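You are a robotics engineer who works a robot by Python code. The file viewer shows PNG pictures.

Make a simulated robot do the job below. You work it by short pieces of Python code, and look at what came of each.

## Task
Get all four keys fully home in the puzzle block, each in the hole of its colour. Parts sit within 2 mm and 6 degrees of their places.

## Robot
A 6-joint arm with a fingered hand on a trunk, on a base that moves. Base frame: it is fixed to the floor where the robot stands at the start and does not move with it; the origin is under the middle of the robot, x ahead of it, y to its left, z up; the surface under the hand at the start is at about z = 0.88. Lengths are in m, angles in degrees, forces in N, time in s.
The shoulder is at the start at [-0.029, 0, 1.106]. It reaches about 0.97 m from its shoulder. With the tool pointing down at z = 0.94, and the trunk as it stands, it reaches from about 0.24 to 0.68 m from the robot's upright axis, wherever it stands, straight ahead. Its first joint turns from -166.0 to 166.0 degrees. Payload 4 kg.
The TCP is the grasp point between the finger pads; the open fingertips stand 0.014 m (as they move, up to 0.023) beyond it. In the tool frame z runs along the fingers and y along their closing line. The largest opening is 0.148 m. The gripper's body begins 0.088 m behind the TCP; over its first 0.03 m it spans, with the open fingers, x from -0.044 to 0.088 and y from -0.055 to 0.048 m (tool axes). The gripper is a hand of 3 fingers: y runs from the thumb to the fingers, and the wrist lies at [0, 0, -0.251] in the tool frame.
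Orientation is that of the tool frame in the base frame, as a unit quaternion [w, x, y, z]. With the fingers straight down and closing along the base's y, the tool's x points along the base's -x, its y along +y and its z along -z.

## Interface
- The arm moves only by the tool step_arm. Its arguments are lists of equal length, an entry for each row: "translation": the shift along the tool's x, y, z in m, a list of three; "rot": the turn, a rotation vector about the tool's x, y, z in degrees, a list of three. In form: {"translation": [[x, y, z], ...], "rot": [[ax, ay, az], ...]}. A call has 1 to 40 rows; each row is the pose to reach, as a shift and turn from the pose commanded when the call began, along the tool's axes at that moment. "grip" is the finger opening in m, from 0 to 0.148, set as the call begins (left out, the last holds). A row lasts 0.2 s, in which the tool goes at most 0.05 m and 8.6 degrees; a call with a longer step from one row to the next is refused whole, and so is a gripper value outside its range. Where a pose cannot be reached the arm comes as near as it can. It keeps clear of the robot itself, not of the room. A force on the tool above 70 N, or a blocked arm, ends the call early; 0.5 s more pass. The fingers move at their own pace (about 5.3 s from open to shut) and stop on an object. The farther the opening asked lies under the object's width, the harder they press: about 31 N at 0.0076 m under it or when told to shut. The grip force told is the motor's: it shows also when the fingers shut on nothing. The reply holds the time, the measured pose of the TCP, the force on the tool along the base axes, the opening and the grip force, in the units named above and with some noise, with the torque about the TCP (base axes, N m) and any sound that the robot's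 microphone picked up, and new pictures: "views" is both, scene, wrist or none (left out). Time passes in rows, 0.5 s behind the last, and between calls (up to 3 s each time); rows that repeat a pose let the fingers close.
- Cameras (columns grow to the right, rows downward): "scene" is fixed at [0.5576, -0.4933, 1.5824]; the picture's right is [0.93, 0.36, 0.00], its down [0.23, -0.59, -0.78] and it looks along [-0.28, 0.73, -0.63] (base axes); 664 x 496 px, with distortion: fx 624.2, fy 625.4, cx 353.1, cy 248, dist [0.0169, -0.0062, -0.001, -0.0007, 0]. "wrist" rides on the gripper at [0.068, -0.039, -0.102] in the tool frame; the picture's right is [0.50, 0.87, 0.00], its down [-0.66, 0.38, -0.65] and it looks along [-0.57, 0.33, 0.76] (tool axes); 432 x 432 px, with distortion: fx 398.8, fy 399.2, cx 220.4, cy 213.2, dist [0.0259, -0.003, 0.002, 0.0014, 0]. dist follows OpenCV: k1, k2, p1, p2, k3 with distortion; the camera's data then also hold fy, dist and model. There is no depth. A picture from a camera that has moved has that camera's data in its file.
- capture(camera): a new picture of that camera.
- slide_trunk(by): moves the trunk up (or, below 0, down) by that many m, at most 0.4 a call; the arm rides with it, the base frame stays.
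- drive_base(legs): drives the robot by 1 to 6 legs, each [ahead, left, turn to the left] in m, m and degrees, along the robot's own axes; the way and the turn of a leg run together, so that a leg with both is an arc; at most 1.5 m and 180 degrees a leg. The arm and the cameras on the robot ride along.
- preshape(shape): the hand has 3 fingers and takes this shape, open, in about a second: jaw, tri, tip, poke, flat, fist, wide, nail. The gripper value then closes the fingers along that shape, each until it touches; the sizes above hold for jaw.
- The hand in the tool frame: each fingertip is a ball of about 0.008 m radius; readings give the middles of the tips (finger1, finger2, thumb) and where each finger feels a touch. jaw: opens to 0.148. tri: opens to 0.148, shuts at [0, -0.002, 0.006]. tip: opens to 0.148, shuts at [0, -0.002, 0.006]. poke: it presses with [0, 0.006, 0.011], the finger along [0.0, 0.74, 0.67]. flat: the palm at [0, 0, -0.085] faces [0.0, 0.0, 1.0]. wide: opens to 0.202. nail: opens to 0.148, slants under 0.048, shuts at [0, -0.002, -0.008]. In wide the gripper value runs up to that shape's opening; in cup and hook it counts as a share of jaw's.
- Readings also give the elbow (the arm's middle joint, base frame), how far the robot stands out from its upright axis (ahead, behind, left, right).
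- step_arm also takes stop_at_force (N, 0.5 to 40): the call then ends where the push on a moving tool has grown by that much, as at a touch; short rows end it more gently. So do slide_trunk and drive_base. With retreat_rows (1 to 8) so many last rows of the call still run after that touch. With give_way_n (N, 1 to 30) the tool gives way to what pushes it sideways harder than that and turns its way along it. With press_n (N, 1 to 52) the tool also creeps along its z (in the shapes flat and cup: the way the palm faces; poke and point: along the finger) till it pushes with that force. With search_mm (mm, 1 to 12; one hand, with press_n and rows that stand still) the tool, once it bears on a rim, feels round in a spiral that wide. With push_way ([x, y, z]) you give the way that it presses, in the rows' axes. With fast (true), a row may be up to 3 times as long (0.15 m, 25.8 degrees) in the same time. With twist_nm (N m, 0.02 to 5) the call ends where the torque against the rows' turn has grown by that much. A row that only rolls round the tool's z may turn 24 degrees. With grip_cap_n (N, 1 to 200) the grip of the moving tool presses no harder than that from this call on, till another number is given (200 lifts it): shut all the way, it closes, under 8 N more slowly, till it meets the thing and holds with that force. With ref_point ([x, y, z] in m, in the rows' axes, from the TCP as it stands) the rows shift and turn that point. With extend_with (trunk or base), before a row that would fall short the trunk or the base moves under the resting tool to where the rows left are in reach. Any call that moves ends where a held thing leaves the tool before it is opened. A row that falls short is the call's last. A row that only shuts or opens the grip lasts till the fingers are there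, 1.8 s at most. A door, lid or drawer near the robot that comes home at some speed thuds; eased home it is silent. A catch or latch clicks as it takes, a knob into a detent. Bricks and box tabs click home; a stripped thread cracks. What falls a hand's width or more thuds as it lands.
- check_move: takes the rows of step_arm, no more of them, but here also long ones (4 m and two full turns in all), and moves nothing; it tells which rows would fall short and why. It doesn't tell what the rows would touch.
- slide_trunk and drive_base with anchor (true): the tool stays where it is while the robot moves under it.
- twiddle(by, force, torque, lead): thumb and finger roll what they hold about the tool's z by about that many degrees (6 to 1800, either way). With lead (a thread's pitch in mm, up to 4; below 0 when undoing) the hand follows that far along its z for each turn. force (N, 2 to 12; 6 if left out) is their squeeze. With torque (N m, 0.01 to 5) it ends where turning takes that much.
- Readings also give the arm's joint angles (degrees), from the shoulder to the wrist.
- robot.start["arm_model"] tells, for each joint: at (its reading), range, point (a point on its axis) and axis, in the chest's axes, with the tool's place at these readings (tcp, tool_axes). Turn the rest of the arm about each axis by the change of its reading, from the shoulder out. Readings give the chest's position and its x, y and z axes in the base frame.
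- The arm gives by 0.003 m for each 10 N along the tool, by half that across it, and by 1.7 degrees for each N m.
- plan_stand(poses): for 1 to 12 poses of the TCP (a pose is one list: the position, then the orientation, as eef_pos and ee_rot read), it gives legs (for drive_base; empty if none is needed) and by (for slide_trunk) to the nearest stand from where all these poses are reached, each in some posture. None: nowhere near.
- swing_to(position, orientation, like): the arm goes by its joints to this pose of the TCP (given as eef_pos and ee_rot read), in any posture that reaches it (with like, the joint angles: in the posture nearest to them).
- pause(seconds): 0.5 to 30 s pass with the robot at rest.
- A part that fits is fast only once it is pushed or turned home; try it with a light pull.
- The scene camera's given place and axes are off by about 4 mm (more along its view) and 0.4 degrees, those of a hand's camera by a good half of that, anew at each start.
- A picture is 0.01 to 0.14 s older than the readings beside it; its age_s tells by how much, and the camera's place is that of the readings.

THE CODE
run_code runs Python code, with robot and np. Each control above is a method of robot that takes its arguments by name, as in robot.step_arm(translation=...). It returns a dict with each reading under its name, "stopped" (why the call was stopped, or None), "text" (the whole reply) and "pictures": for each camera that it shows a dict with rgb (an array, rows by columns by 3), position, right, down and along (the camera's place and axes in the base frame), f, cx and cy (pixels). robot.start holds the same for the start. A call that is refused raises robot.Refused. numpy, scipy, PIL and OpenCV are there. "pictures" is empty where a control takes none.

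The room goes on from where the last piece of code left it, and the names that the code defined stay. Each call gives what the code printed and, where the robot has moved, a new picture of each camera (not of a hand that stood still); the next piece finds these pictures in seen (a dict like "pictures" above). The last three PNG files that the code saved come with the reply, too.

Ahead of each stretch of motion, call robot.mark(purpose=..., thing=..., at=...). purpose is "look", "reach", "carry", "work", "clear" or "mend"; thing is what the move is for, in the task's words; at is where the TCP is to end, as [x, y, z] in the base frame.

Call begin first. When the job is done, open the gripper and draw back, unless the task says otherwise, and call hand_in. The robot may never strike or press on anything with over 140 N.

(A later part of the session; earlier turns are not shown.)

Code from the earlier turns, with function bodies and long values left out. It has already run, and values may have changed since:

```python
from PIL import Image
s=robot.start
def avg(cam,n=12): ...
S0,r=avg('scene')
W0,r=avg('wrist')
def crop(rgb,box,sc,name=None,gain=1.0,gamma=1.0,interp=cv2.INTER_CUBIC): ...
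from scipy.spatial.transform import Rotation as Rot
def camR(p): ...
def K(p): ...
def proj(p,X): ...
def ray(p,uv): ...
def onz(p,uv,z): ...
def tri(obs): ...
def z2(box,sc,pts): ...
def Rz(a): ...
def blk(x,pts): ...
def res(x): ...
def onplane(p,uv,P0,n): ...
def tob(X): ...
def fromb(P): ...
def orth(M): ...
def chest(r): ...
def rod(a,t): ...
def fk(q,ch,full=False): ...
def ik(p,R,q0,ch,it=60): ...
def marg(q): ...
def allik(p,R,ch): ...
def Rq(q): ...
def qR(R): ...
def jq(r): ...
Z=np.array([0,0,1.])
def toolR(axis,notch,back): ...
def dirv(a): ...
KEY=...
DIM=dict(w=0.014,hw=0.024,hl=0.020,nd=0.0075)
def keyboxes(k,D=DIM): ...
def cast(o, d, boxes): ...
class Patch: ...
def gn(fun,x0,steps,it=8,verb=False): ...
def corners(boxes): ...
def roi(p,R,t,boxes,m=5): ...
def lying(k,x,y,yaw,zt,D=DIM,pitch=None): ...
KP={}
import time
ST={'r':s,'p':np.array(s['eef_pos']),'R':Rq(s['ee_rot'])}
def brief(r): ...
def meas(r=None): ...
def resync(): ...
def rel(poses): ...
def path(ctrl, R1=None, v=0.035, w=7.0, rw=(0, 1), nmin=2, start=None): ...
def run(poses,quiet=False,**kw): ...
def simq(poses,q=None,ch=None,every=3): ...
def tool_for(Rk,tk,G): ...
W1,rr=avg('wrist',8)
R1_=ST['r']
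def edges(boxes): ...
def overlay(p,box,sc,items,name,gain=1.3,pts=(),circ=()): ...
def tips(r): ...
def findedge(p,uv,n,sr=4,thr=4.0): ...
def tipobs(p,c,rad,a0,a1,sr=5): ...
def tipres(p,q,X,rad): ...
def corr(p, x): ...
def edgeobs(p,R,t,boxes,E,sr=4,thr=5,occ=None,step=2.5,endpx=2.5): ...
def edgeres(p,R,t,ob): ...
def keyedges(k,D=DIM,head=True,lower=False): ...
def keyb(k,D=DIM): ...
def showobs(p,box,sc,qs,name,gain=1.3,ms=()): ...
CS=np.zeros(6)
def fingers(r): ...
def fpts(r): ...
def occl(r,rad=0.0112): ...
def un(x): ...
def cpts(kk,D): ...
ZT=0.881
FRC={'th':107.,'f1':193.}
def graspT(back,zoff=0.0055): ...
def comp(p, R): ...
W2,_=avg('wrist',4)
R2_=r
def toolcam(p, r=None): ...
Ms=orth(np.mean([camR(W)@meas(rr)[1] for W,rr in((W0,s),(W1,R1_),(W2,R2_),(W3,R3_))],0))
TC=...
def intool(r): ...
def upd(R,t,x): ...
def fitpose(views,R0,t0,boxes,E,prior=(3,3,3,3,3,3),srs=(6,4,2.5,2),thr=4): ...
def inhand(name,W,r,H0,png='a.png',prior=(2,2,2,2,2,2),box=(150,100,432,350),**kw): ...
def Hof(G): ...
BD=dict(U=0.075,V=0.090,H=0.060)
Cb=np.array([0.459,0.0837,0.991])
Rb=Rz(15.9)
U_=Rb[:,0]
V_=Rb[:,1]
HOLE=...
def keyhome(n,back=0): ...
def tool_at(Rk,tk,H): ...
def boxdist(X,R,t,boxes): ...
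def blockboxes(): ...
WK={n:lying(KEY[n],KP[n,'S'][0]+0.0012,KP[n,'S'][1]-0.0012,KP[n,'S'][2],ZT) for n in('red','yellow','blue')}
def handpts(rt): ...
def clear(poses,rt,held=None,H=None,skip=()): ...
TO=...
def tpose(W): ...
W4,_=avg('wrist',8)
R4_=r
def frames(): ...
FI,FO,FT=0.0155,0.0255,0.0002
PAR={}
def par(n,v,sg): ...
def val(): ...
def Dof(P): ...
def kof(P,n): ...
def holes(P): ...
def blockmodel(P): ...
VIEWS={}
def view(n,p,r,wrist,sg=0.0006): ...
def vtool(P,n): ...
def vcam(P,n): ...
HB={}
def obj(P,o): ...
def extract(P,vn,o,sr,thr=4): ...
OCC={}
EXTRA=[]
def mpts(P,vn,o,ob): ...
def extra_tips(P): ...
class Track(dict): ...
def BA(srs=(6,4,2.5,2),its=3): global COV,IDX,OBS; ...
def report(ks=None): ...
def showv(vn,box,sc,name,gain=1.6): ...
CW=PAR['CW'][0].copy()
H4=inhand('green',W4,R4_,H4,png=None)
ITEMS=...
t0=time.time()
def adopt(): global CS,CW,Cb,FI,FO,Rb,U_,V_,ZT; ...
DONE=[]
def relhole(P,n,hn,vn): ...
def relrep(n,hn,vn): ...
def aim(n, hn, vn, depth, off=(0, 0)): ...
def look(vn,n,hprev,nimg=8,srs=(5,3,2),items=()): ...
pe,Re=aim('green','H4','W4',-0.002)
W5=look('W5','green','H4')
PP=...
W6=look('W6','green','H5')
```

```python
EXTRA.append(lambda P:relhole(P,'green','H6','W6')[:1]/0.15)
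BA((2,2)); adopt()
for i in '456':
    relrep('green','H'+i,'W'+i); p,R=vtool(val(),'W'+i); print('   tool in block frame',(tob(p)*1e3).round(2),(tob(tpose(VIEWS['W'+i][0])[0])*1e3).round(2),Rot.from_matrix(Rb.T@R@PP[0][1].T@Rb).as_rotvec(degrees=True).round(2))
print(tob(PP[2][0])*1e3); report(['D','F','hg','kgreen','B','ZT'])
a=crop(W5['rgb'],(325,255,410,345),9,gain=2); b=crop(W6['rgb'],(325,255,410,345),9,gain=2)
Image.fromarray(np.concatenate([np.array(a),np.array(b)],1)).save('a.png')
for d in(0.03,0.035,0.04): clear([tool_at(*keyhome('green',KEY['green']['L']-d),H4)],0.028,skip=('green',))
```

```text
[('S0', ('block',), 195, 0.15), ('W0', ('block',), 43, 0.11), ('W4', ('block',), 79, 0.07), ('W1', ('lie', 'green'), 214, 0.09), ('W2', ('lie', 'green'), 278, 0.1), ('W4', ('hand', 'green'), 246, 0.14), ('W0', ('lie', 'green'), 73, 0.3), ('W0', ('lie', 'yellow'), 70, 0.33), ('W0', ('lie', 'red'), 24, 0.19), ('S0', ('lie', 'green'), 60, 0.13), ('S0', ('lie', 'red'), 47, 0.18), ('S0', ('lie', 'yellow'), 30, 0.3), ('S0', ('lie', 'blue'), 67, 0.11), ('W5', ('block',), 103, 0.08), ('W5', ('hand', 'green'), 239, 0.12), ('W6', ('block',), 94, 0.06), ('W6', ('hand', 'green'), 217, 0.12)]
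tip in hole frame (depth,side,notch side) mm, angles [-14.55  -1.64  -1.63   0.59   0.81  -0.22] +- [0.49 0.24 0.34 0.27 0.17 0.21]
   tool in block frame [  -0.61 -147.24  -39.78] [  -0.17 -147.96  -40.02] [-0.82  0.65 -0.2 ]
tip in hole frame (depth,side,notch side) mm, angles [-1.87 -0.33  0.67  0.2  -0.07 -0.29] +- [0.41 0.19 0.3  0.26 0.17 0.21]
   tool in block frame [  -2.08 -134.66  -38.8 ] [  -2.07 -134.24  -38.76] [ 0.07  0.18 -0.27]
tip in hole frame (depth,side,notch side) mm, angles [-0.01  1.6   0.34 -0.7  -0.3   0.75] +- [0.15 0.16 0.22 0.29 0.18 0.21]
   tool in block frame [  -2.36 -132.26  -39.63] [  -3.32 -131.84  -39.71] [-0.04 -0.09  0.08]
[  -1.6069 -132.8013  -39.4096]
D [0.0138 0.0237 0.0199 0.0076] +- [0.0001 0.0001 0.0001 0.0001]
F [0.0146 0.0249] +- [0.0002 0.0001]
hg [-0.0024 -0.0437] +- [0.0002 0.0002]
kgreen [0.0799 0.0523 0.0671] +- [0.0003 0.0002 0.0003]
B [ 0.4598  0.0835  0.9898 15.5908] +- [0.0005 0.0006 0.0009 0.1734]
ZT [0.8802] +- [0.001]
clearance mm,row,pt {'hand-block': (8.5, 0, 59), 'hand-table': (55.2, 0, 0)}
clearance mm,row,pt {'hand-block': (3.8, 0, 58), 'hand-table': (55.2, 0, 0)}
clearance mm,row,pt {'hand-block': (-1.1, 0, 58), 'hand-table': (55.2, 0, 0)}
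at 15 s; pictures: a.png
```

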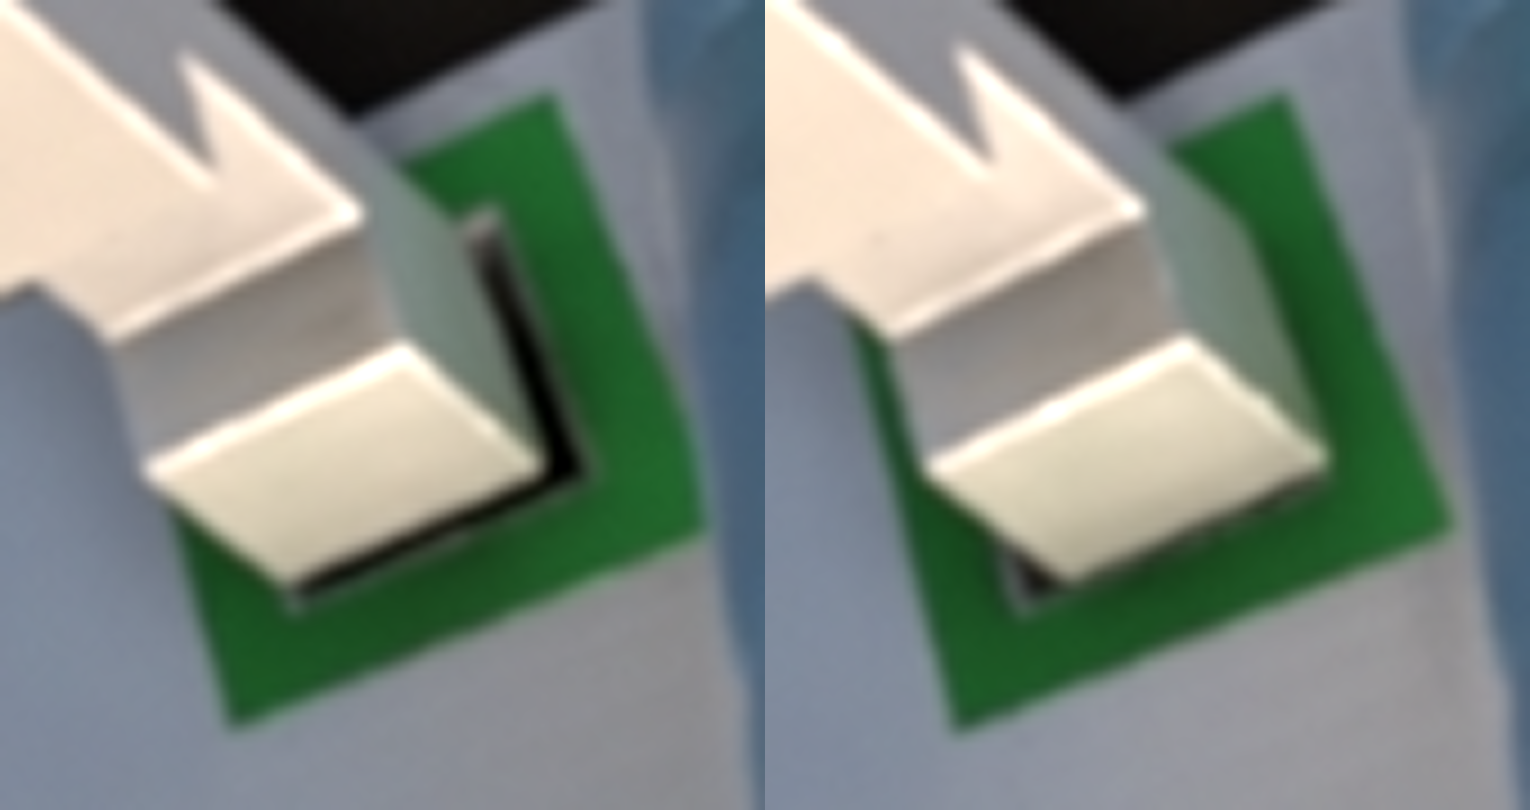

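```python
ST['p'],ST['R']=vtool(val(),'W6'); p0=ST['p'].copy(); d=U_*0.0015-Z*0.0004
robot.mark(purpose='work',thing='green key',at=(p0+d).tolist())
r=run([(p0+d*a,ST['R']) for a in(0.4,0.8,1,1)])
_BA=BA
def BA(srs=(6,4,2.5,2),its=3):
    import io,contextlib
    with contextlib.redirect_stdout(io.StringIO()): _BA(srs,its)
    P=val(); print([(vn,o[:2],len(ob[0]),float(np.median(np.abs(((mpts(P,vn,o,ob)-ob[3])*ob[2]).sum(1))).round(2))) for (vn,o,w),ob in list(zip(ITEMS,OBS))[-3:] if len(ob[0])])
W7=look('W7','green','H6'); print(tob(vtool(val(),'W7')[0])*1e3); crop(W7['rgb'],(325,255,410,345),9,'a.png',gain=2)
```

```text
stopped: None; time_s: 15.4; eef_pos: [0.4935, -0.0447, 0.951]; ee_rot: [0.012, -0.276, 0.961, 0.006]; contact_force: [0.4, -3.6, 0.2]; wrist_torque: [-0.06, -0.01, 0.06]; finger_gap: 0.0242; grasp_force: 20.2; fingertips: [[0.0153, 0.0082, 0.0045], [-0.0147, 0.0094, 0.0052], [0.0004, -0.0184, 0.0053]]; touch: [[0.0101, 0.0066, 0.0057], [-0.0122, 0.0072, 0.0054], [-0.001, -0.0132, 0.0054]]; joint angles: [5.5, 24.2, 0.0, 98.5, 2.5, 47.7, -129.3]; joints allow a turn about the tool's z of: [300.0, -40.0]; robot x, y, heading: [0.0, 0.0003, 0.1]; chest position: [-0.0593, -0.0002, 1.1104]
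  off target mm [-1.  -0.6  1.2] deg [ 0.11  0.02 -0.09]
in hand: change mm/deg [-0.17  0.14  0.04  0.38 -0.18  0.59] n 238 med 0.09
[('W6', ('hand', 'green'), 216, 0.12), ('W7', ('block',), 91, 0.06), ('W7', ('hand', 'green'), 223, 0.11)]
B [ 0.4594  0.0834  0.9898 15.584 ] +- [0.0005 0.0006 0.0009 0.1676]
vW7 [ 0.0018  0.0001  0.      0.0021  0.0095 -0.0369] +- [0.0003 0.0004 0.0003 0.0588 0.0556 0.0582]
tip in hole frame (depth,side,notch side) mm, angles [-0.3   1.7   0.61 -0.58 -0.57  1.47] +- [0.42 0.23 0.32 0.28 0.18 0.21]
[  -1.3178 -132.2671  -39.8302]
at 15 s; pictures: scene, wrist, a.png
```

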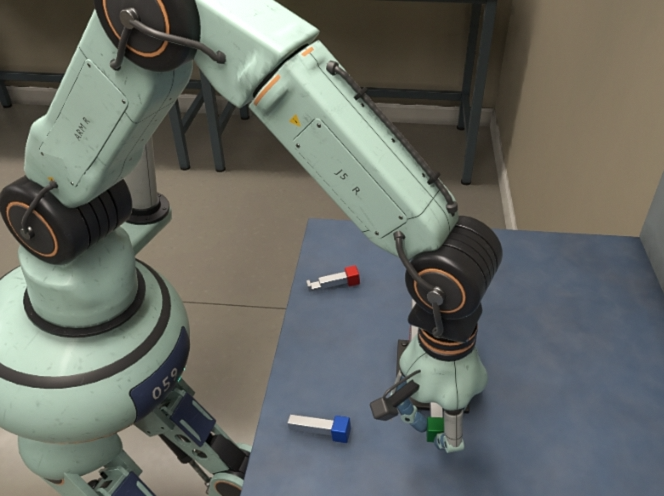

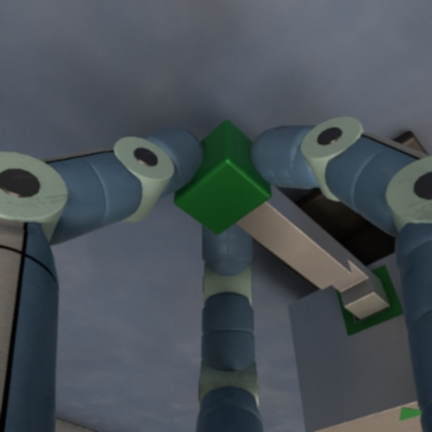

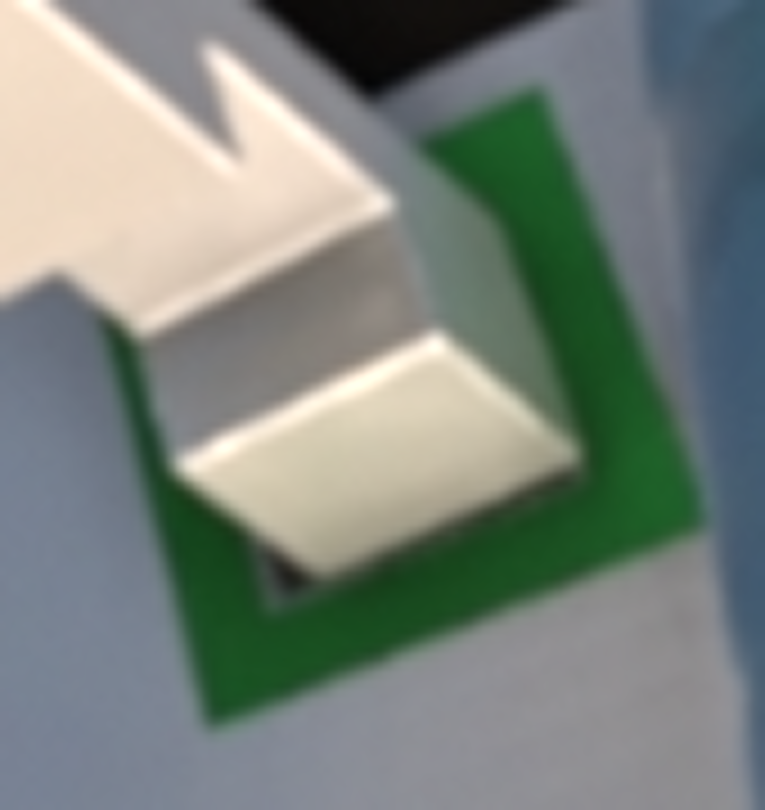

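```python
for k in PAR:
    if k.startswith('vW'): PAR[k][2][:3]=0.001
_view=view
def view(n,p,r,wrist,sg=0.001): _view(n,p,r,wrist,sg)
ST['p'],ST['R']=vtool(val(),'W7'); p0=ST['p'].copy(); d=-V_*0.0019-U_*0.0002
robot.mark(purpose='mend',thing='green key',at=(p0+d).tolist())
r=run([(p0+d*a,ST['R']) for a in(0.6,1)])
W8=look('W8','green','H7'); print(tob(vtool(val(),'W8')[0])*1e3); crop(W8['rgb'],(325,255,410,345),9,'a.png',gain=2)
relrep('green','H7','W7')
```

```text
stopped: None; time_s: 16.0; eef_pos: [0.4934, -0.0445, 0.9498]; ee_rot: [0.012, -0.277, 0.961, 0.006]; contact_force: [-0.6, -0.3, -1.0]; wrist_torque: [-0.04, 0.0, -0.01]; finger_gap: 0.0243; grasp_force: 20.3; fingertips: [[0.0143, 0.0094, 0.0045], [-0.016, 0.0084, 0.0053], [0.0004, -0.0184, 0.0053]]; touch: [[0.0099, 0.0065, 0.0044], [-0.0128, 0.007, 0.0044], [-0.0009, -0.0127, 0.0045]]; joint angles: [5.7, 24.3, 0.0, 98.4, 2.7, 47.7, -129.5]; joints allow a turn about the tool's z of: [300.0, -40.0]; robot x, y, heading: [0.0, 0.0004, 0.1]; chest position: [-0.0594, 0.0002, 1.1104]
  off target mm [-0.5  1.7 -0.2] deg [ 0.1  -0.02 -0.11]
in hand: change mm/deg [ 0.44 -0.3  -0.03  0.31  0.09 -1.54] n 237 med 0.12
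[('W7', ('hand', 'green'), 225, 0.12), ('W8', ('block',), 92, 0.06), ('W8', ('hand', 'green'), 229, 0.14)]
B [ 0.4596  0.0835  0.9899 15.6279] +- [0.0006 0.0007 0.0009 0.1689]
vW8 [-0.0003 -0.0004 -0.0003 -0.0006  0.0236 -0.009 ] +- [0.0004 0.0005 0.0004 0.0589 0.0554 0.0584]
tip in hole frame (depth,side,notch side) mm, angles [-0.05 -1.05  0.09 -0.55 -0.54 -0.18] +- [0.43 0.23 0.33 0.27 0.18 0.2 ]
[  -1.2617 -132.5552  -40.2266]
tip in hole frame (depth,side,notch side) mm, angles [-0.2   1.64  0.55 -0.54 -0.54  1.43] +- [0.44 0.24 0.33 0.28 0.19 0.2 ]
at 16 s; pictures: scene, wrist, a.png
```

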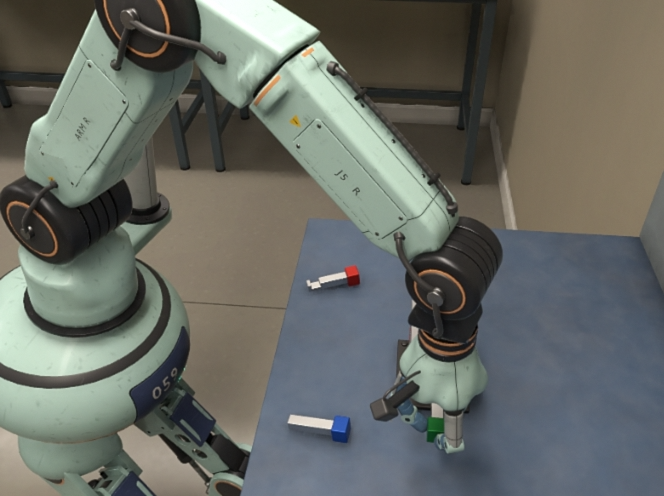

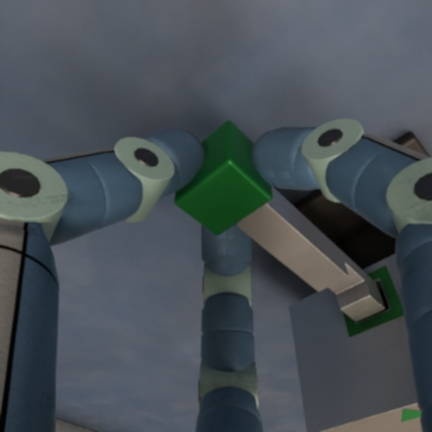

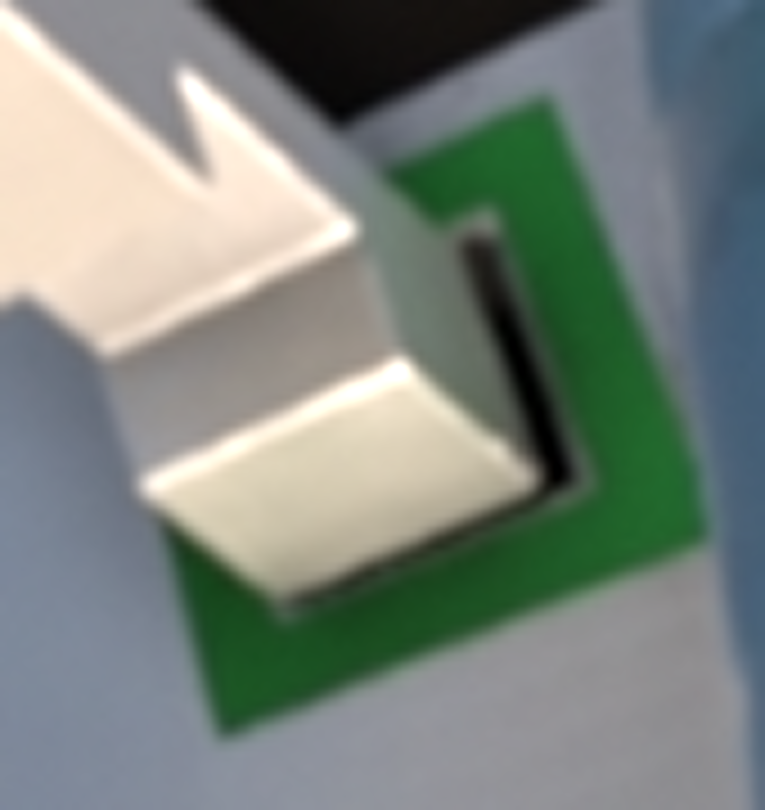

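```python
ST['p'],ST['R']=vtool(val(),'W8'); p0=ST['p'].copy()
PP=[(p0-U_*a*1e-3+V_*b*1e-3,ST['R']) for a,b in((0.5,-0.2),(0.9,-0.1),(0.95,0.3),(0.95,1.0),(0.95,2.0))]
robot.mark(purpose='work',thing='green key',at=PP[-1][0].tolist())
r=run(PP)
W9=look('W9','green','H8'); print(tob(vtool(val(),'W9')[0])*1e3); crop(W9['rgb'],(325,255,410,345),9,'a.png',gain=2)
```

```text
stopped: None; time_s: 17.3; eef_pos: [0.4917, -0.0431, 0.9505]; ee_rot: [0.013, -0.277, 0.961, 0.006]; contact_force: [0.6, 0.1, 0.1]; wrist_torque: [-0.01, 0.0, 0.03]; finger_gap: 0.0243; grasp_force: 19.6; fingertips: [[0.0143, 0.0094, 0.0045], [-0.016, 0.0084, 0.0053], [0.0004, -0.0184, 0.0053]]; touch: [[0.0096, 0.007, 0.0048], [-0.0136, 0.0069, 0.0052], [-0.001, -0.0131, 0.0045]]; joint angles: [5.6, 24.1, 0.0, 98.7, 2.6, 47.6, -129.4]; joints allow a turn about the tool's z of: [300.0, -40.0]; robot x, y, heading: [0.0, 0.0003, 0.1]; chest position: [-0.0594, 0.0002, 1.1104]
  off target mm [-0.9 -0.3  0.9] deg [ 0.08 -0.03 -0.05]
in hand: change mm/deg [-0.04  0.07  0.1   0.26 -0.06  0.  ] n 238 med 0.1
[('W8', ('hand', 'green'), 229, 0.14), ('W9', ('block',), 103, 0.06), ('W9', ('hand', 'green'), 219, 0.13)]
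B [ 0.4595  0.0835  0.9899 15.6652] +- [0.0006 0.0007 0.0009 0.1616]
vW9 [ 0.0001 -0.      0.      0.003   0.0222 -0.0132] +- [0.0004 0.0004 0.0004 0.0585 0.0546 0.0579]
tip in hole frame (depth,side,notch side) mm, angles [ 0.79 -0.13  0.24 -0.5  -0.5  -0.23] +- [0.42 0.21 0.33 0.27 0.18 0.19]
[  -2.2522 -131.7332  -40.0588]
at 17 s; pictures: scene, wrist, a.png
```

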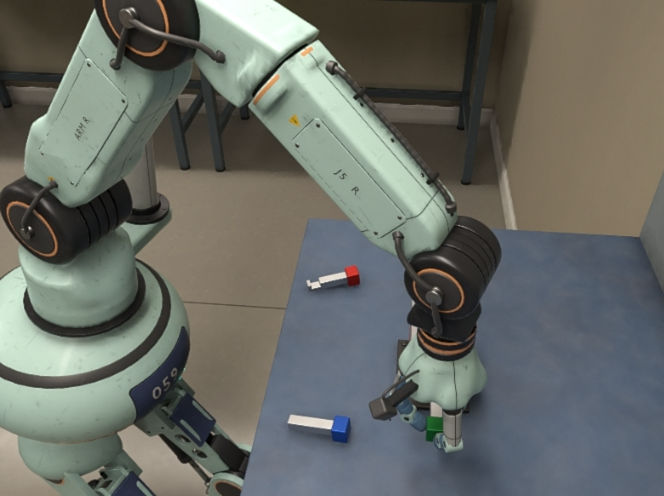

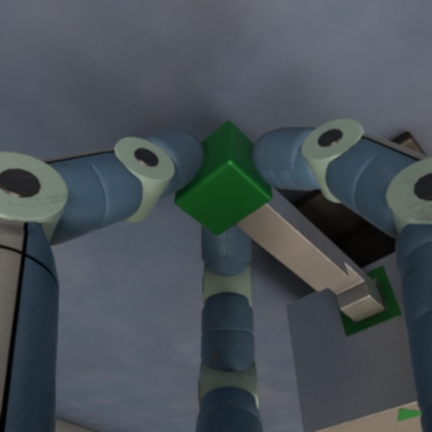

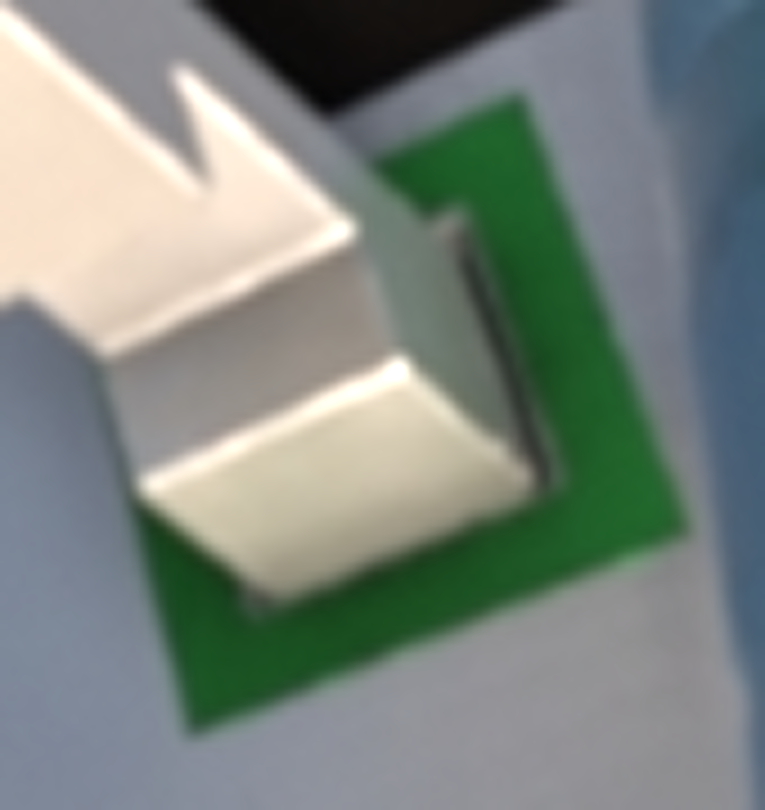

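```python
pe,Re=aim('green','H9','W9',0.036,off=(-0.0001,-0.0002)); p0,R0=ST['p'].copy(),ST['R'].copy(); rv=Rot.from_matrix(R0.T@Re).as_rotvec()
PP=[(p0+(pe-p0)*a,R0@Rot.from_rotvec(rv*a).as_matrix()) for a in(0.04,0.1,0.2,0.33,0.46,0.59,0.72,0.84,0.94,1)]
robot.mark(purpose='work',thing='green key',at=pe.tolist())
r=run(PP,stop_at_force=5)
W10,_=avg('wrist',8); R10_=r; print(tob(tpose(W10)[0])*1e3)
```

```text
stopped: None; time_s: 19.7; eef_pos: [0.4833, -0.008, 0.951]; ee_rot: [0.008, -0.278, 0.961, 0.004]; contact_force: [-1.1, -0.4, -0.1]; wrist_torque: [-0.04, -0.01, 0.03]; finger_gap: 0.0246; grasp_force: 20.2; fingertips: [[0.0143, 0.0094, 0.0045], [-0.016, 0.0084, 0.0053], [0.0004, -0.0184, 0.0053]]; touch: [[0.0103, 0.007, 0.0051], [-0.0124, 0.007, 0.0053], [-0.0011, -0.0134, 0.005]]; joint angles: [1.4, 22.9, 0.0, 100.7, 1.3, 47.1, -124.5]; joints allow a turn about the tool's z of: [290.0, -40.0]; robot x, y, heading: [0.0, 0.0003, 0.1]; chest position: [-0.0595, 0.0002, 1.1104]
  off target mm [-0.5  1.9  0.9] deg [ 0.33  0.07 -0.22]
[ -1.7512 -95.1299 -39.4996]
at 20 s; pictures: scene, wrist
```

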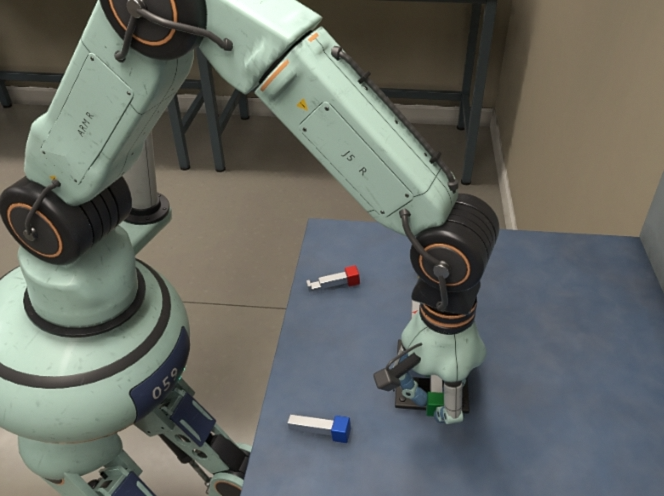

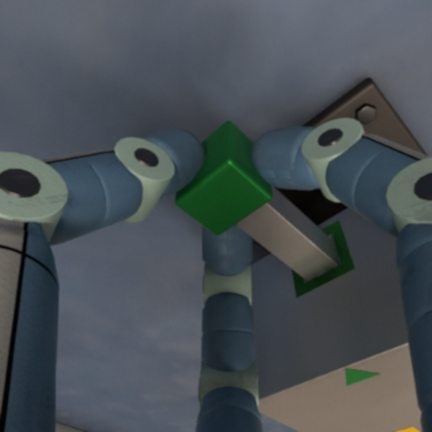

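```python
W10=look('W10','green','H9')
def pushR(a,tilt):
    z=a*np.sin(np.radians(tilt))-Z*np.cos(np.radians(tilt)); y=a*np.cos(np.radians(tilt))+Z*np.sin(np.radians(tilt)); return np.c_[np.cross(y,z),y,z]
TIPC=np.array([0,0.004,0.006])
def pushpose(n,out,gap,R,dz=0.0,tipc=TIPC):
    Rk,tk=keyhome(n,out); return tk-Rk[:,0]*(DIM['hl']+0.008+gap)+Z*dz-R@tipc
out=KEY['green']['L']-relhole(val(),'green','H10','W10')[0]*1e-3; WK['green']=keyhome('green',out); print(out)
ST['p'],ST['R']=vtool(val(),'W10'); p0,R0=ST['p'].copy(),ST['R'].copy()
Rp=pushR(V_,35); Rmid=pushR(V_,14)
pm_=p0-V_*0.036+Z*0.002
PA=[(p0,R0)]*3+path([p0-V_*0.003+U_*0.004,p0-V_*0.018+U_*0.002,pm_],Rmid,v=0.012,w=6)
pb=pushpose('green',out,0.008,Rp,0.0005)
PB=path([pm_-V_*0.002,pb],Rp,v=0.012,w=5,start=PA[-1],nmin=7)
print(tob(pm_),tob(pb)); clear(PA[3:],0.029); clear(PB[:3],0.024); clear(PB[2:5],0.016); clear(PB,0.008); simq(PA+PB)
WK['green']=keyhome('green',0); clear([(pushpose('green',0,0.0,Rp,0.002),Rp)],0.008); WK['green']=keyhome('green',out)
```

```text
in hand: change mm/deg [-0.03  0.31  0.1   0.45 -0.04  0.88] n 191 med 0.08
[('W9', ('hand', 'green'), 219, 0.13), ('W10', ('block',), 71, 0.08), ('W10', ('hand', 'green'), 146, 0.13)]
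B [ 0.4594  0.0834  0.9899 15.6496] +- [0.0005 0.0006 0.0008 0.1558]
vW10 [ 0.0005 -0.0004 -0.0004 -0.0264 -0.006   0.0069] +- [0.0004 0.0004 0.0004 0.0572 0.0574 0.0586]
tip in hole frame (depth,side,notch side) mm, angles [36.85  0.18 -0.1   0.22 -0.21  0.58] +- [0.42 0.41 0.69 0.3  0.37 0.26]
0.04289738610275543
[-0.0012 -0.1316 -0.038 ] [-0.0024 -0.1308 -0.0406]
clearance mm,row,pt {'hand-block': (3.8, 0, 58), 'hand-green': (3.5, 3, 0), 'hand-table': (51.0, 6, 72)}
clearance mm,row,pt {'hand-green': (5.1, 0, 0), 'hand-table': (48.8, 2, 72)}
clearance mm,row,pt {'hand-green': (5.8, 2, 0), 'hand-table': (48.9, 2, 72)}
clearance mm,row,pt {'hand-green': (6.7, 0, 8), 'hand-table': (51.8, 6, 72)}
0 [ 0.484 -0.009  0.95 ] [   1.   23.  100.    1.   47. -125.] dq 0 e 0.0
3 [ 0.485 -0.01   0.95 ] [   2.   24.  100.    3.   48. -125.] dq 1 e 0.0
6 [ 0.491 -0.026  0.951] [   7.   27.   95.   12.   54. -126.] dq 3 e 0.0
9 [ 0.494 -0.044  0.952] [  11.   29.   92.   17.   59. -126.] dq 1 e 0.0
12 [ 0.494 -0.044  0.952] [  14.   32.   88.   24.   66. -133.] dq 3 e 0.0
15 [ 0.493 -0.043  0.95 ] [  18.   37.   83.   31.   75. -139.] dq 2 e 0.0
16 [ 0.492 -0.043  0.949] [  18.   38.   83.   32.   76. -139.] dq 1 e 0.0
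margin 32.90560691222922
clearance mm,row,pt {'hand-block': (19.7, 0, 12), 'hand-green': (-0.0, 0, 36), 'hand-table': (53.3, 0, 72)}
at 20 s; pictures: none, as the robot has not moved
```

```python
robot.mark(purpose='clear',thing='green key',at=pm_.tolist())
r=run(PA[2:],grip=0.042)
robot.mark(purpose='reach',thing='green key',at=pb.tolist())
r=run(PB,grip=0.0)
W11,_=avg('wrist',8); S11,_=avg('scene',4); R11_=r
it=[(Rb,Cb,blockboxes(),frames()),(*keyhome('green',out),keyboxes(KEY['green']),[])]
overlay(corr(W11,CW),(0,100,432,432),3,it,'a.png',gain=1.5)
```

```text
stopped: None; time_s: 22.4; eef_pos: [0.4941, -0.0457, 0.9525]; ee_rot: [-0.016, -0.139, 0.983, 0.117]; contact_force: [0.5, -0.2, 0.1]; wrist_torque: [0.03, 0.03, 0.0]; finger_gap: 0.0416; grasp_force: 0.0; fingertips: [[0.0262, 0.0146, 0.0056], [-0.0247, 0.0142, 0.006], [-0.0006, -0.0286, 0.0058]]; joint angles: [11.0, 28.5, 0.0, 91.9, 16.0, 58.6, -126.2]; joints allow a turn about the tool's z of: [290.0, -40.0]; robot x, y, heading: [0.0, 0.0003, 0.1]; chest position: [-0.0594, 0.0002, 1.1104]
  off target mm [ 0.3 -2.1  0.5] deg [-0.4  -0.18  0.44]
stopped: None; time_s: 24.2; eef_pos: [0.4909, -0.0447, 0.9516]; ee_rot: [-0.039, -0.132, 0.945, 0.297]; contact_force: [-0.2, 0.7, -0.1]; wrist_torque: [-0.01, -0.02, -0.02]; finger_gap: 0.0; grasp_force: 2.6; fingertips: [[0.0068, 0.0038, 0.008], [-0.0082, 0.005, 0.0074], [0.0011, -0.0074, 0.006]]; joint angles: [18.5, 37.3, 0.0, 83.0, 31.8, 75.6, -139.4]; joints allow a turn about the tool's z of: [310.0, -30.0]; robot x, y, heading: [0.0, 0.0003, 0.1]; chest position: [-0.0594, 0.0002, 1.1104]
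  off target mm [-1.5 -1.5  2.2] deg [-0.06 -0.3   0.17]
at 24 s; pictures: scene, wrist, a.png
```

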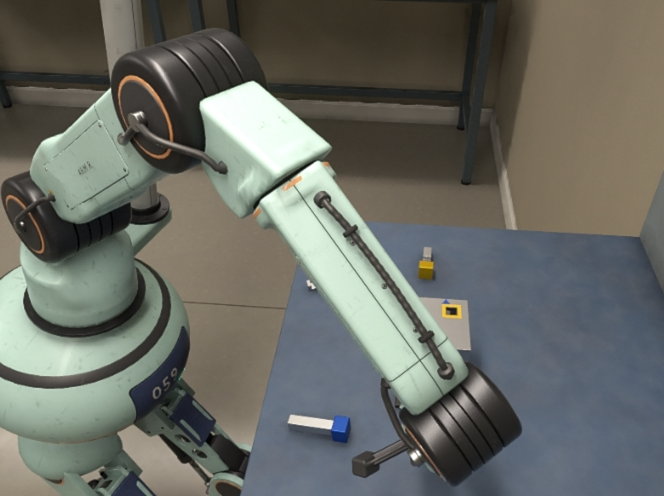

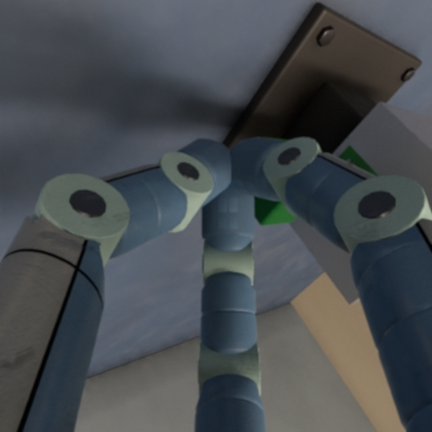

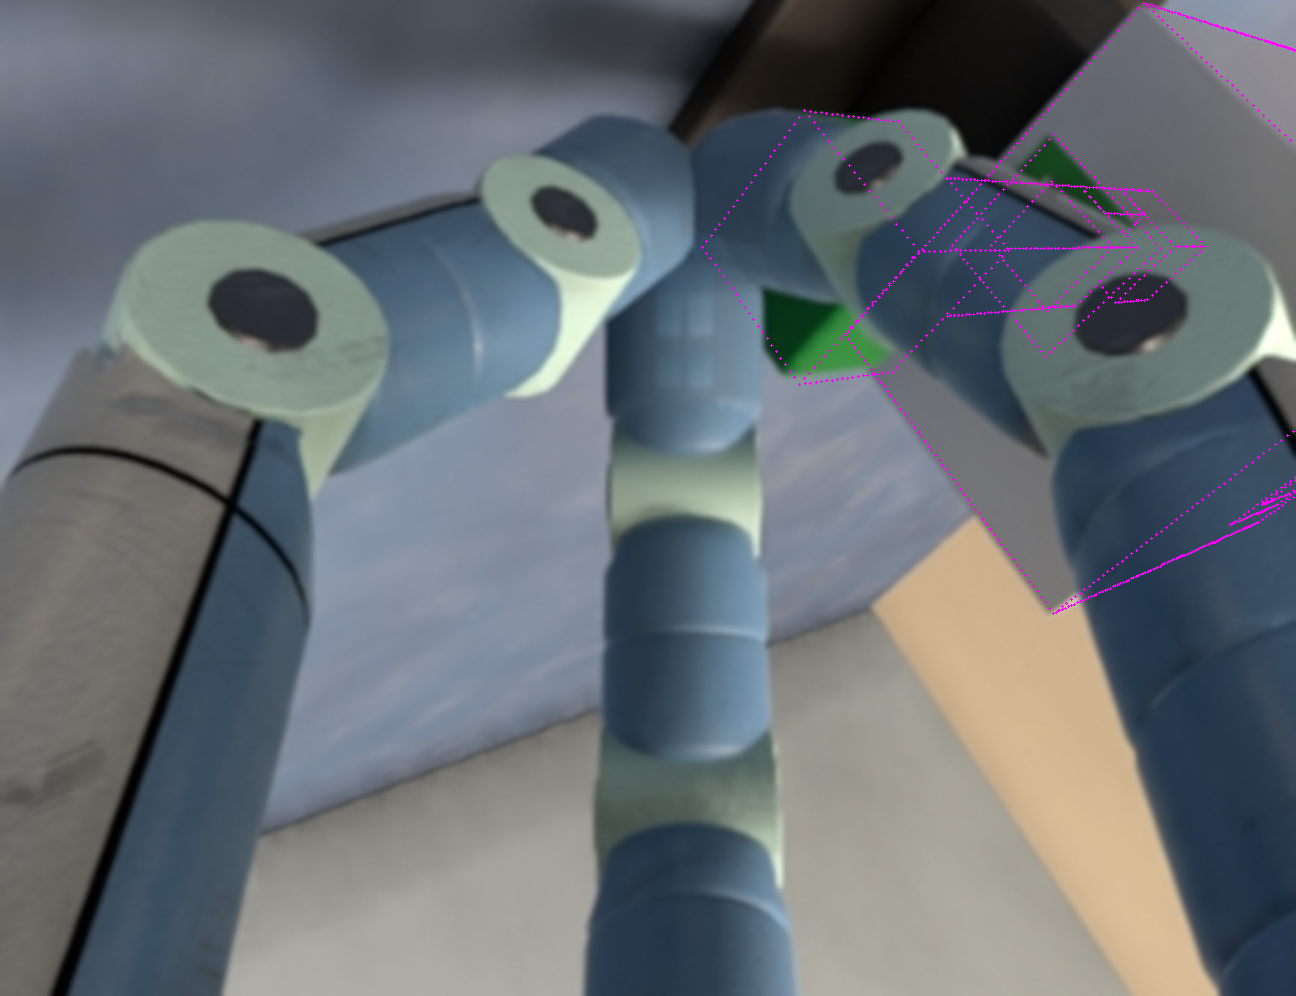

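```python
outs=[out+0.003,out-0.002,out-0.007,out-0.012,out-0.017,out-0.022,out-0.027,out-0.032,0.006,0.003,0.0,-0.002,-0.004,-0.006,-0.008]
PP=[(pushpose('green',o,0,Rp,np.interp(out-o,[0,0.022],[0.0005,0.002])),Rp) for o in outs]
robot.mark(purpose='work',thing='green key',at=pushpose('green',0,0,Rp,0.002).tolist())
r=run(PP,stop_at_force=8)
W12,_=avg('wrist',8); R12_=r
print('tips in block frame',tob(np.array(r['fingertips'])@tpose(W12)[1].T+tpose(W12)[0])*1e3)
it=[(Rb,Cb,blockboxes(),frames()),(*keyhome('green',0),keyboxes(KEY['green'])[:1],[])]
overlay(corr(W12,CW),(150,50,432,332),4,it,'a.png',gain=1.5)
```

```text
stopped: stopped in row 15: the force on the tool changed by as much as was asked; the commanded pose now lies on the row's line, as far along as the tool got; time_s: 28.0; eef_pos: [0.4768, 0.006, 0.9533]; ee_rot: [-0.04, -0.132, 0.946, 0.294]; contact_force: [0.0, -2.8, -1.0]; wrist_torque: [0.03, 0.02, 0.03]; finger_gap: 0.0; grasp_force: 2.9; fingertips: [[0.0059, 0.0032, 0.0062], [-0.0074, 0.0034, 0.006], [-0.0005, -0.0073, 0.0059]]; touch: [[0.0042, 0.0039, 0.0082], None, None]; joint angles: [13.8, 33.3, 0.0, 90.1, 33.8, 70.8, -137.7]; joints allow a turn about the tool's z of: [310.0, -30.0]; robot x, y, heading: [0.0, 0.0004, 0.1]; chest position: [-0.0594, -0.0002, 1.1104]; stopped in row 15: the force on the tool changed by as much as was asked; the commanded pose now lies on the row's line, as far along as the tool got
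  off target mm [ 0.3 -7.5  2.4] deg [-0.44 -0.24  0.2 ]
tips in block frame [[ -8.467  -73.0516 -40.2268]
 [  4.8318 -72.964  -39.9034]
 [ -2.0233 -81.843  -45.9268]]
at 28 s; pictures: scene, wrist, a.png
```

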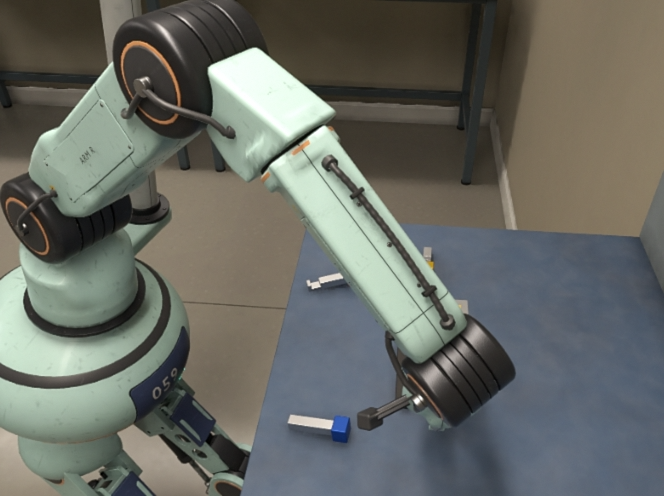

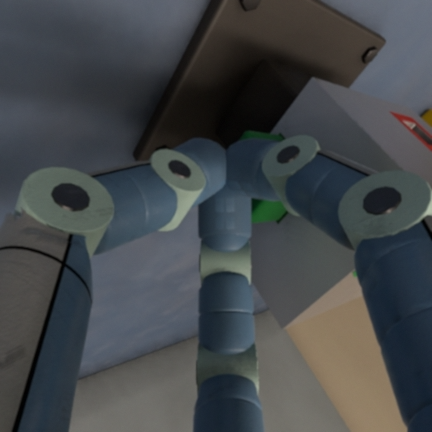

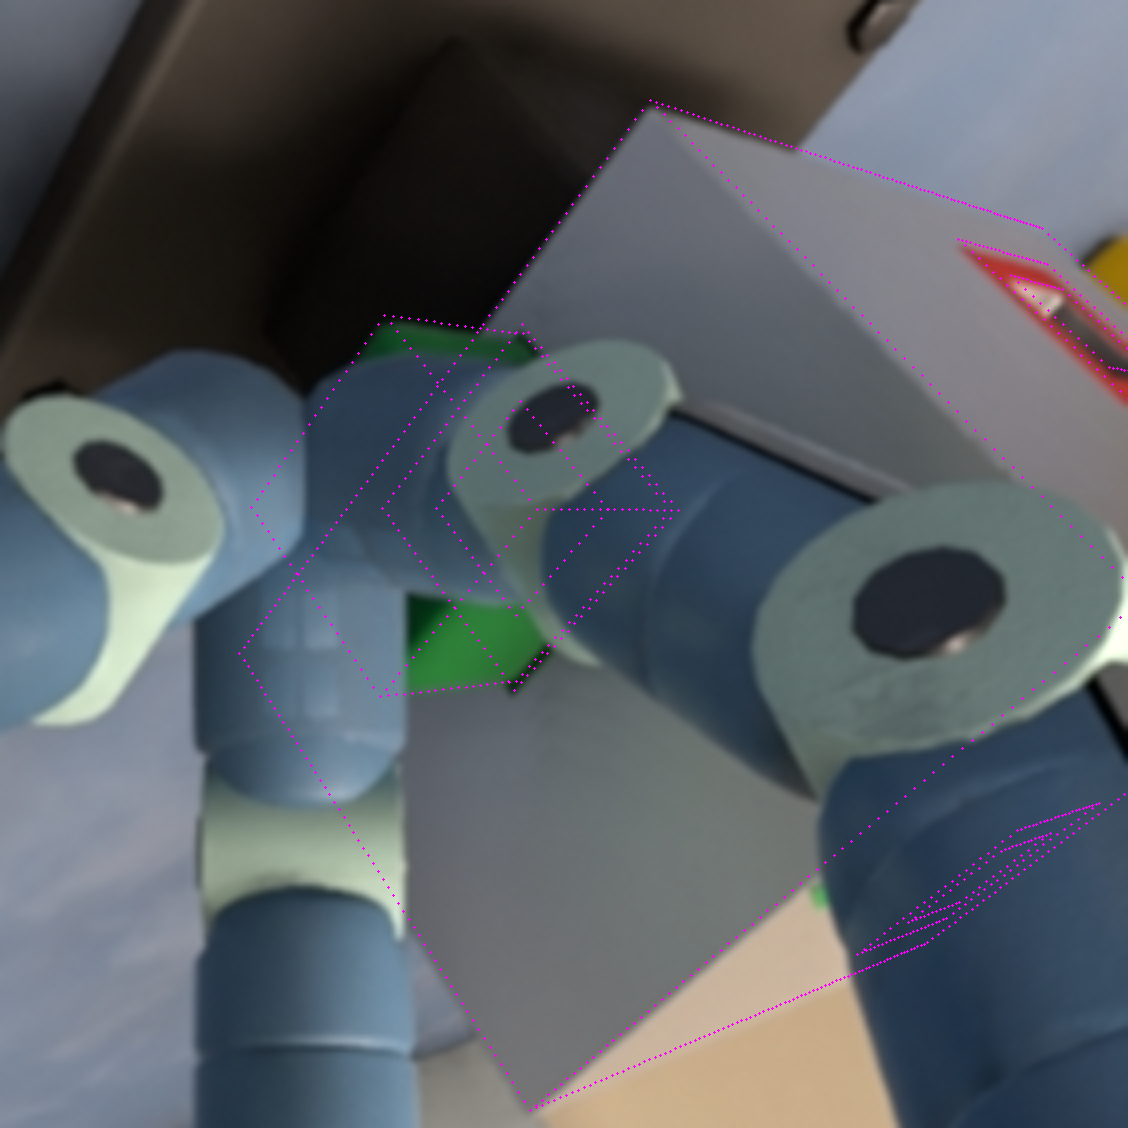

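```python
DONE.append('green')
view('W11',W11,R11_,True); view('W12',W12,R12_,True)
OCC['W11']=[(*keyhome('green',out),keyboxes(KEY['green']))]; OCC['W12']=[(*keyhome('green',0),keyboxes(KEY['green'])[:1])]
ITEMS+=[('W11',('block',),1.0),('W12',('block',),1.0)]
BA((4,3,2)); adopt(); report(['B','BD','hg','hr','hy','CW','ZT','vW11','vW12','lred'])
showv('W12',(290,60,432,200),7,'a.png')
def graspT(back,zoff=0.0055,roll=0,pitch=0):
    R=np.c_[[1,0,0],[0,-1,0],[0,0,-1]]@Rz(-FRC[back]); T=Rot.from_euler('xy',[roll,pitch],degrees=True).as_matrix(); R=T@R
    c=np.array([-0.0075,-0.0012 if back=='th' else 0.0012,zoff-0.006])
    return R,c-R[:,2]*0.006
Gr=graspT('f1',0.0072,roll=7); Rk,tk=WK['red']; pg,Rg=tool_for(Rk,tk,Gr)
for rt in(0.028,0.018):
    T=np.array([dirv(a)*rt+[0,0,.006] for a in(30,150,270)]); print(T@Gr[0].T+Gr[1],(T@Rg.T+pg)[:,2]-ZT-0.008)
CH=chest(ST['r']); print(allik(pg,Rg,CH))
for d in(-0.014,0.028,0.032):
    p,R=tool_at(*keyhome('red',KEY['red']['L']-d),Hof(Gr)); so=allik(p,R,CH); print(d,p,so); clear([(p,R)],0.028,skip=('red',))
    _,_,pts,axs=fk(so[-1][0],CH,True); print('  wrist',pts[4],axs[4],'elbow',pts[2])
def jrot(R1,p1,qguess):
    q0,_=ik(ST['p'],ST['R'],jq(ST['r']),chest(ST['r'])); q1,e=ik(p1,R1,qguess,chest(ST['r'])); ch=chest(ST['r']); print('joints',q0.round(),q1.round(),e)
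    return lambda a:fk(q0+(q1-q0)*a,ch)[1]
ST['p'],ST['R']=vtool(val(),'W12'); ST['p']=ST['p']+V_*0.001
ph=pg+Z*0.045
PP=path([ST['p']-V_*0.05+Z*0.01,fromb([-0.12,-0.11,0.03])[0],ph+Z*0.10,ph],jrot(Rg,ph,[-38,16,128,-11,29,80]),v=0.03,w=8.2,rw=(0.02,0.93))
print(len(PP)); simq(PP); clear(PP[:3],0.015); clear(PP[2:],0.028); print(robot.check_move(**rel(PP))['text'])
```

```text
[('W10', ('hand', 'green'), 145, 0.13), ('W11', ('block',), 81, 0.07), ('W12', ('block',), 167, 0.24)]
B [ 0.4594  0.0832  0.9898 15.7403] +- [0.0005 0.0006 0.0007 0.118 ]
BD [0.0749 0.0906 0.0598] +- [0.0002 0.0004 0.0002]
hg [-0.0024 -0.0437] +- [0.0001 0.0001]
hr [ 0.0145 -0.037 ] +- [0.0006 0.0004]
hy [0.0154 0.0221] +- [0.0003 0.0004]
CW [-0.002  -0.0001  0.0003  0.1266 -0.0258  0.0579] +- [0.0003 0.0005 0.0008 0.0705 0.0809 0.0875]
ZT [0.88] +- [0.0008]
vW11 [-0.0004  0.0003  0.0004  0.0027 -0.0053  0.0055] +- [0.0004 0.0006 0.0004 0.0596 0.0576 0.0586]
vW12 [-0.0004  0.0002 -0.0006 -0.023  -0.0026 -0.0149] +- [0.0003 0.0005 0.0004 0.0567 0.0565 0.0567]
lred [   0.2722    0.2226 -143.9286] +- [0.0009 0.0009 1.0776]
[[-0.0343  0.0093  0.0022]
 [ 0.013   0.0202  0.0035]
 [-0.0012 -0.0259 -0.0021]] [0.0086 0.0064 0.0018]
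[[-0.0247  0.0064  0.0018]
 [ 0.0057  0.0134  0.0027]
 [-0.0035 -0.0162 -0.0009]] [0.0075 0.0061 0.0032]
[(array([-42.,  16., 131., 149., -26., -70.]), 15), (array([-42.,  16., 131., -31.,  26., 110.]), 16)]
-0.014 [0.3333 0.0702 0.9523] [(array([-45.,  45., 116., 118., -94., 159.]), 13), (array([-45.,  45., 116., -62.,  94., -21.]), 21)]
clearance mm,row,pt {'hand-block': (36.8, 0, 59), 'hand-table': (30.3, 0, 59)}
  wrist [0.2666 0.3111 0.9841] [-0.9548 -0.2583 -0.1473] elbow [0.2095 0.2059 1.3106]
0.028 [0.3738 0.0816 0.9523] [(array([-42.,  47., 109., 116., -96., 154.]), 18), (array([-42.,  47., 109., -64.,  96., -26.]), 19)]
clearance mm,row,pt {'hand-block': (2.9, 0, 51), 'hand-yellow': (47.2, 0, 118), 'hand-green': (34.2, 0, 50), 'hand-table': (30.3, 0, 59)}
  wrist [0.3085 0.3178 0.9816] [-0.9478 -0.2235 -0.2273] elbow [0.2243 0.2003 1.2979]
0.032 [0.3776 0.0827 0.9523] [(array([-42.,  47., 108., 115., -96., 153.]), 19), (array([-42.,  47., 108., -65.,  96., -27.]), 19)]
clearance mm,row,pt {'hand-block': (-0.6, 0, 51), 'hand-yellow': (45.0, 0, 118), 'hand-green': (30.5, 0, 50), 'hand-table': (30.3, 0, 59)}
  wrist [0.3128 0.3212 0.9841] [-0.9402 -0.2354 -0.2461] elbow [0.2243 0.2003 1.2979]
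joints [  14.   33.   90.   34.   71. -138.] [-43.   9. 130. -25.  33. 104.] 1.8132834384069169e-06
25
0 [ 0.479 -0.     0.954] [  14.   34.   89.   33.   72. -136.] dq 1 e 0.0
3 [ 0.47  -0.026  0.968] [  14.   32.   86.   24.   75. -112.] dq 9 e 0.0
6 [ 0.444 -0.029  0.983] [ 11.  27.  91.  16.  73. -84.] dq 10 e 0.0
9 [ 0.412 -0.013  0.998] [  6.  20.  99.   8.  69. -54.] dq 10 e 0.0
12 [0.377 0.021 1.012] [ -2.  11. 109.   1.  63. -20.] dq 11 e 0.0
15 [0.344 0.074 1.023] [-14.   4. 117.  -5.  57.  16.] dq 12 e 0.0
18 [0.312 0.14  1.024] [-28.   0. 123. -11.  52.  54.] dq 13 e 0.0
21 [0.285 0.206 0.997] [-40.   3. 127. -19.  43.  91.] dq 12 e 0.0
24 [0.278 0.226 0.944] [-43.   9. 130. -25.  33. 104.] dq 2 e 0.0
margin 17.211847779154
clearance mm,row,pt {'hand-block': (23.0, 0, 0), 'hand-green': (3.3, 0, 0), 'hand-table': (53.0, 0, 72)}
clearance mm,row,pt {'hand-block': (24.5, 6, 3), 'hand-green': (20.2, 0, 36), 'hand-table': (46.8, 22, 72), 'hand-red': (25.9, 22, 72)}
every row is in reach
fingertips at the last pose, as now bent (base frame): [[0.284, 0.228, 0.94], [0.276, 0.219, 0.939], [0.272, 0.231, 0.938]]
at 28 s; pictures: scene, wrist, a.png
```

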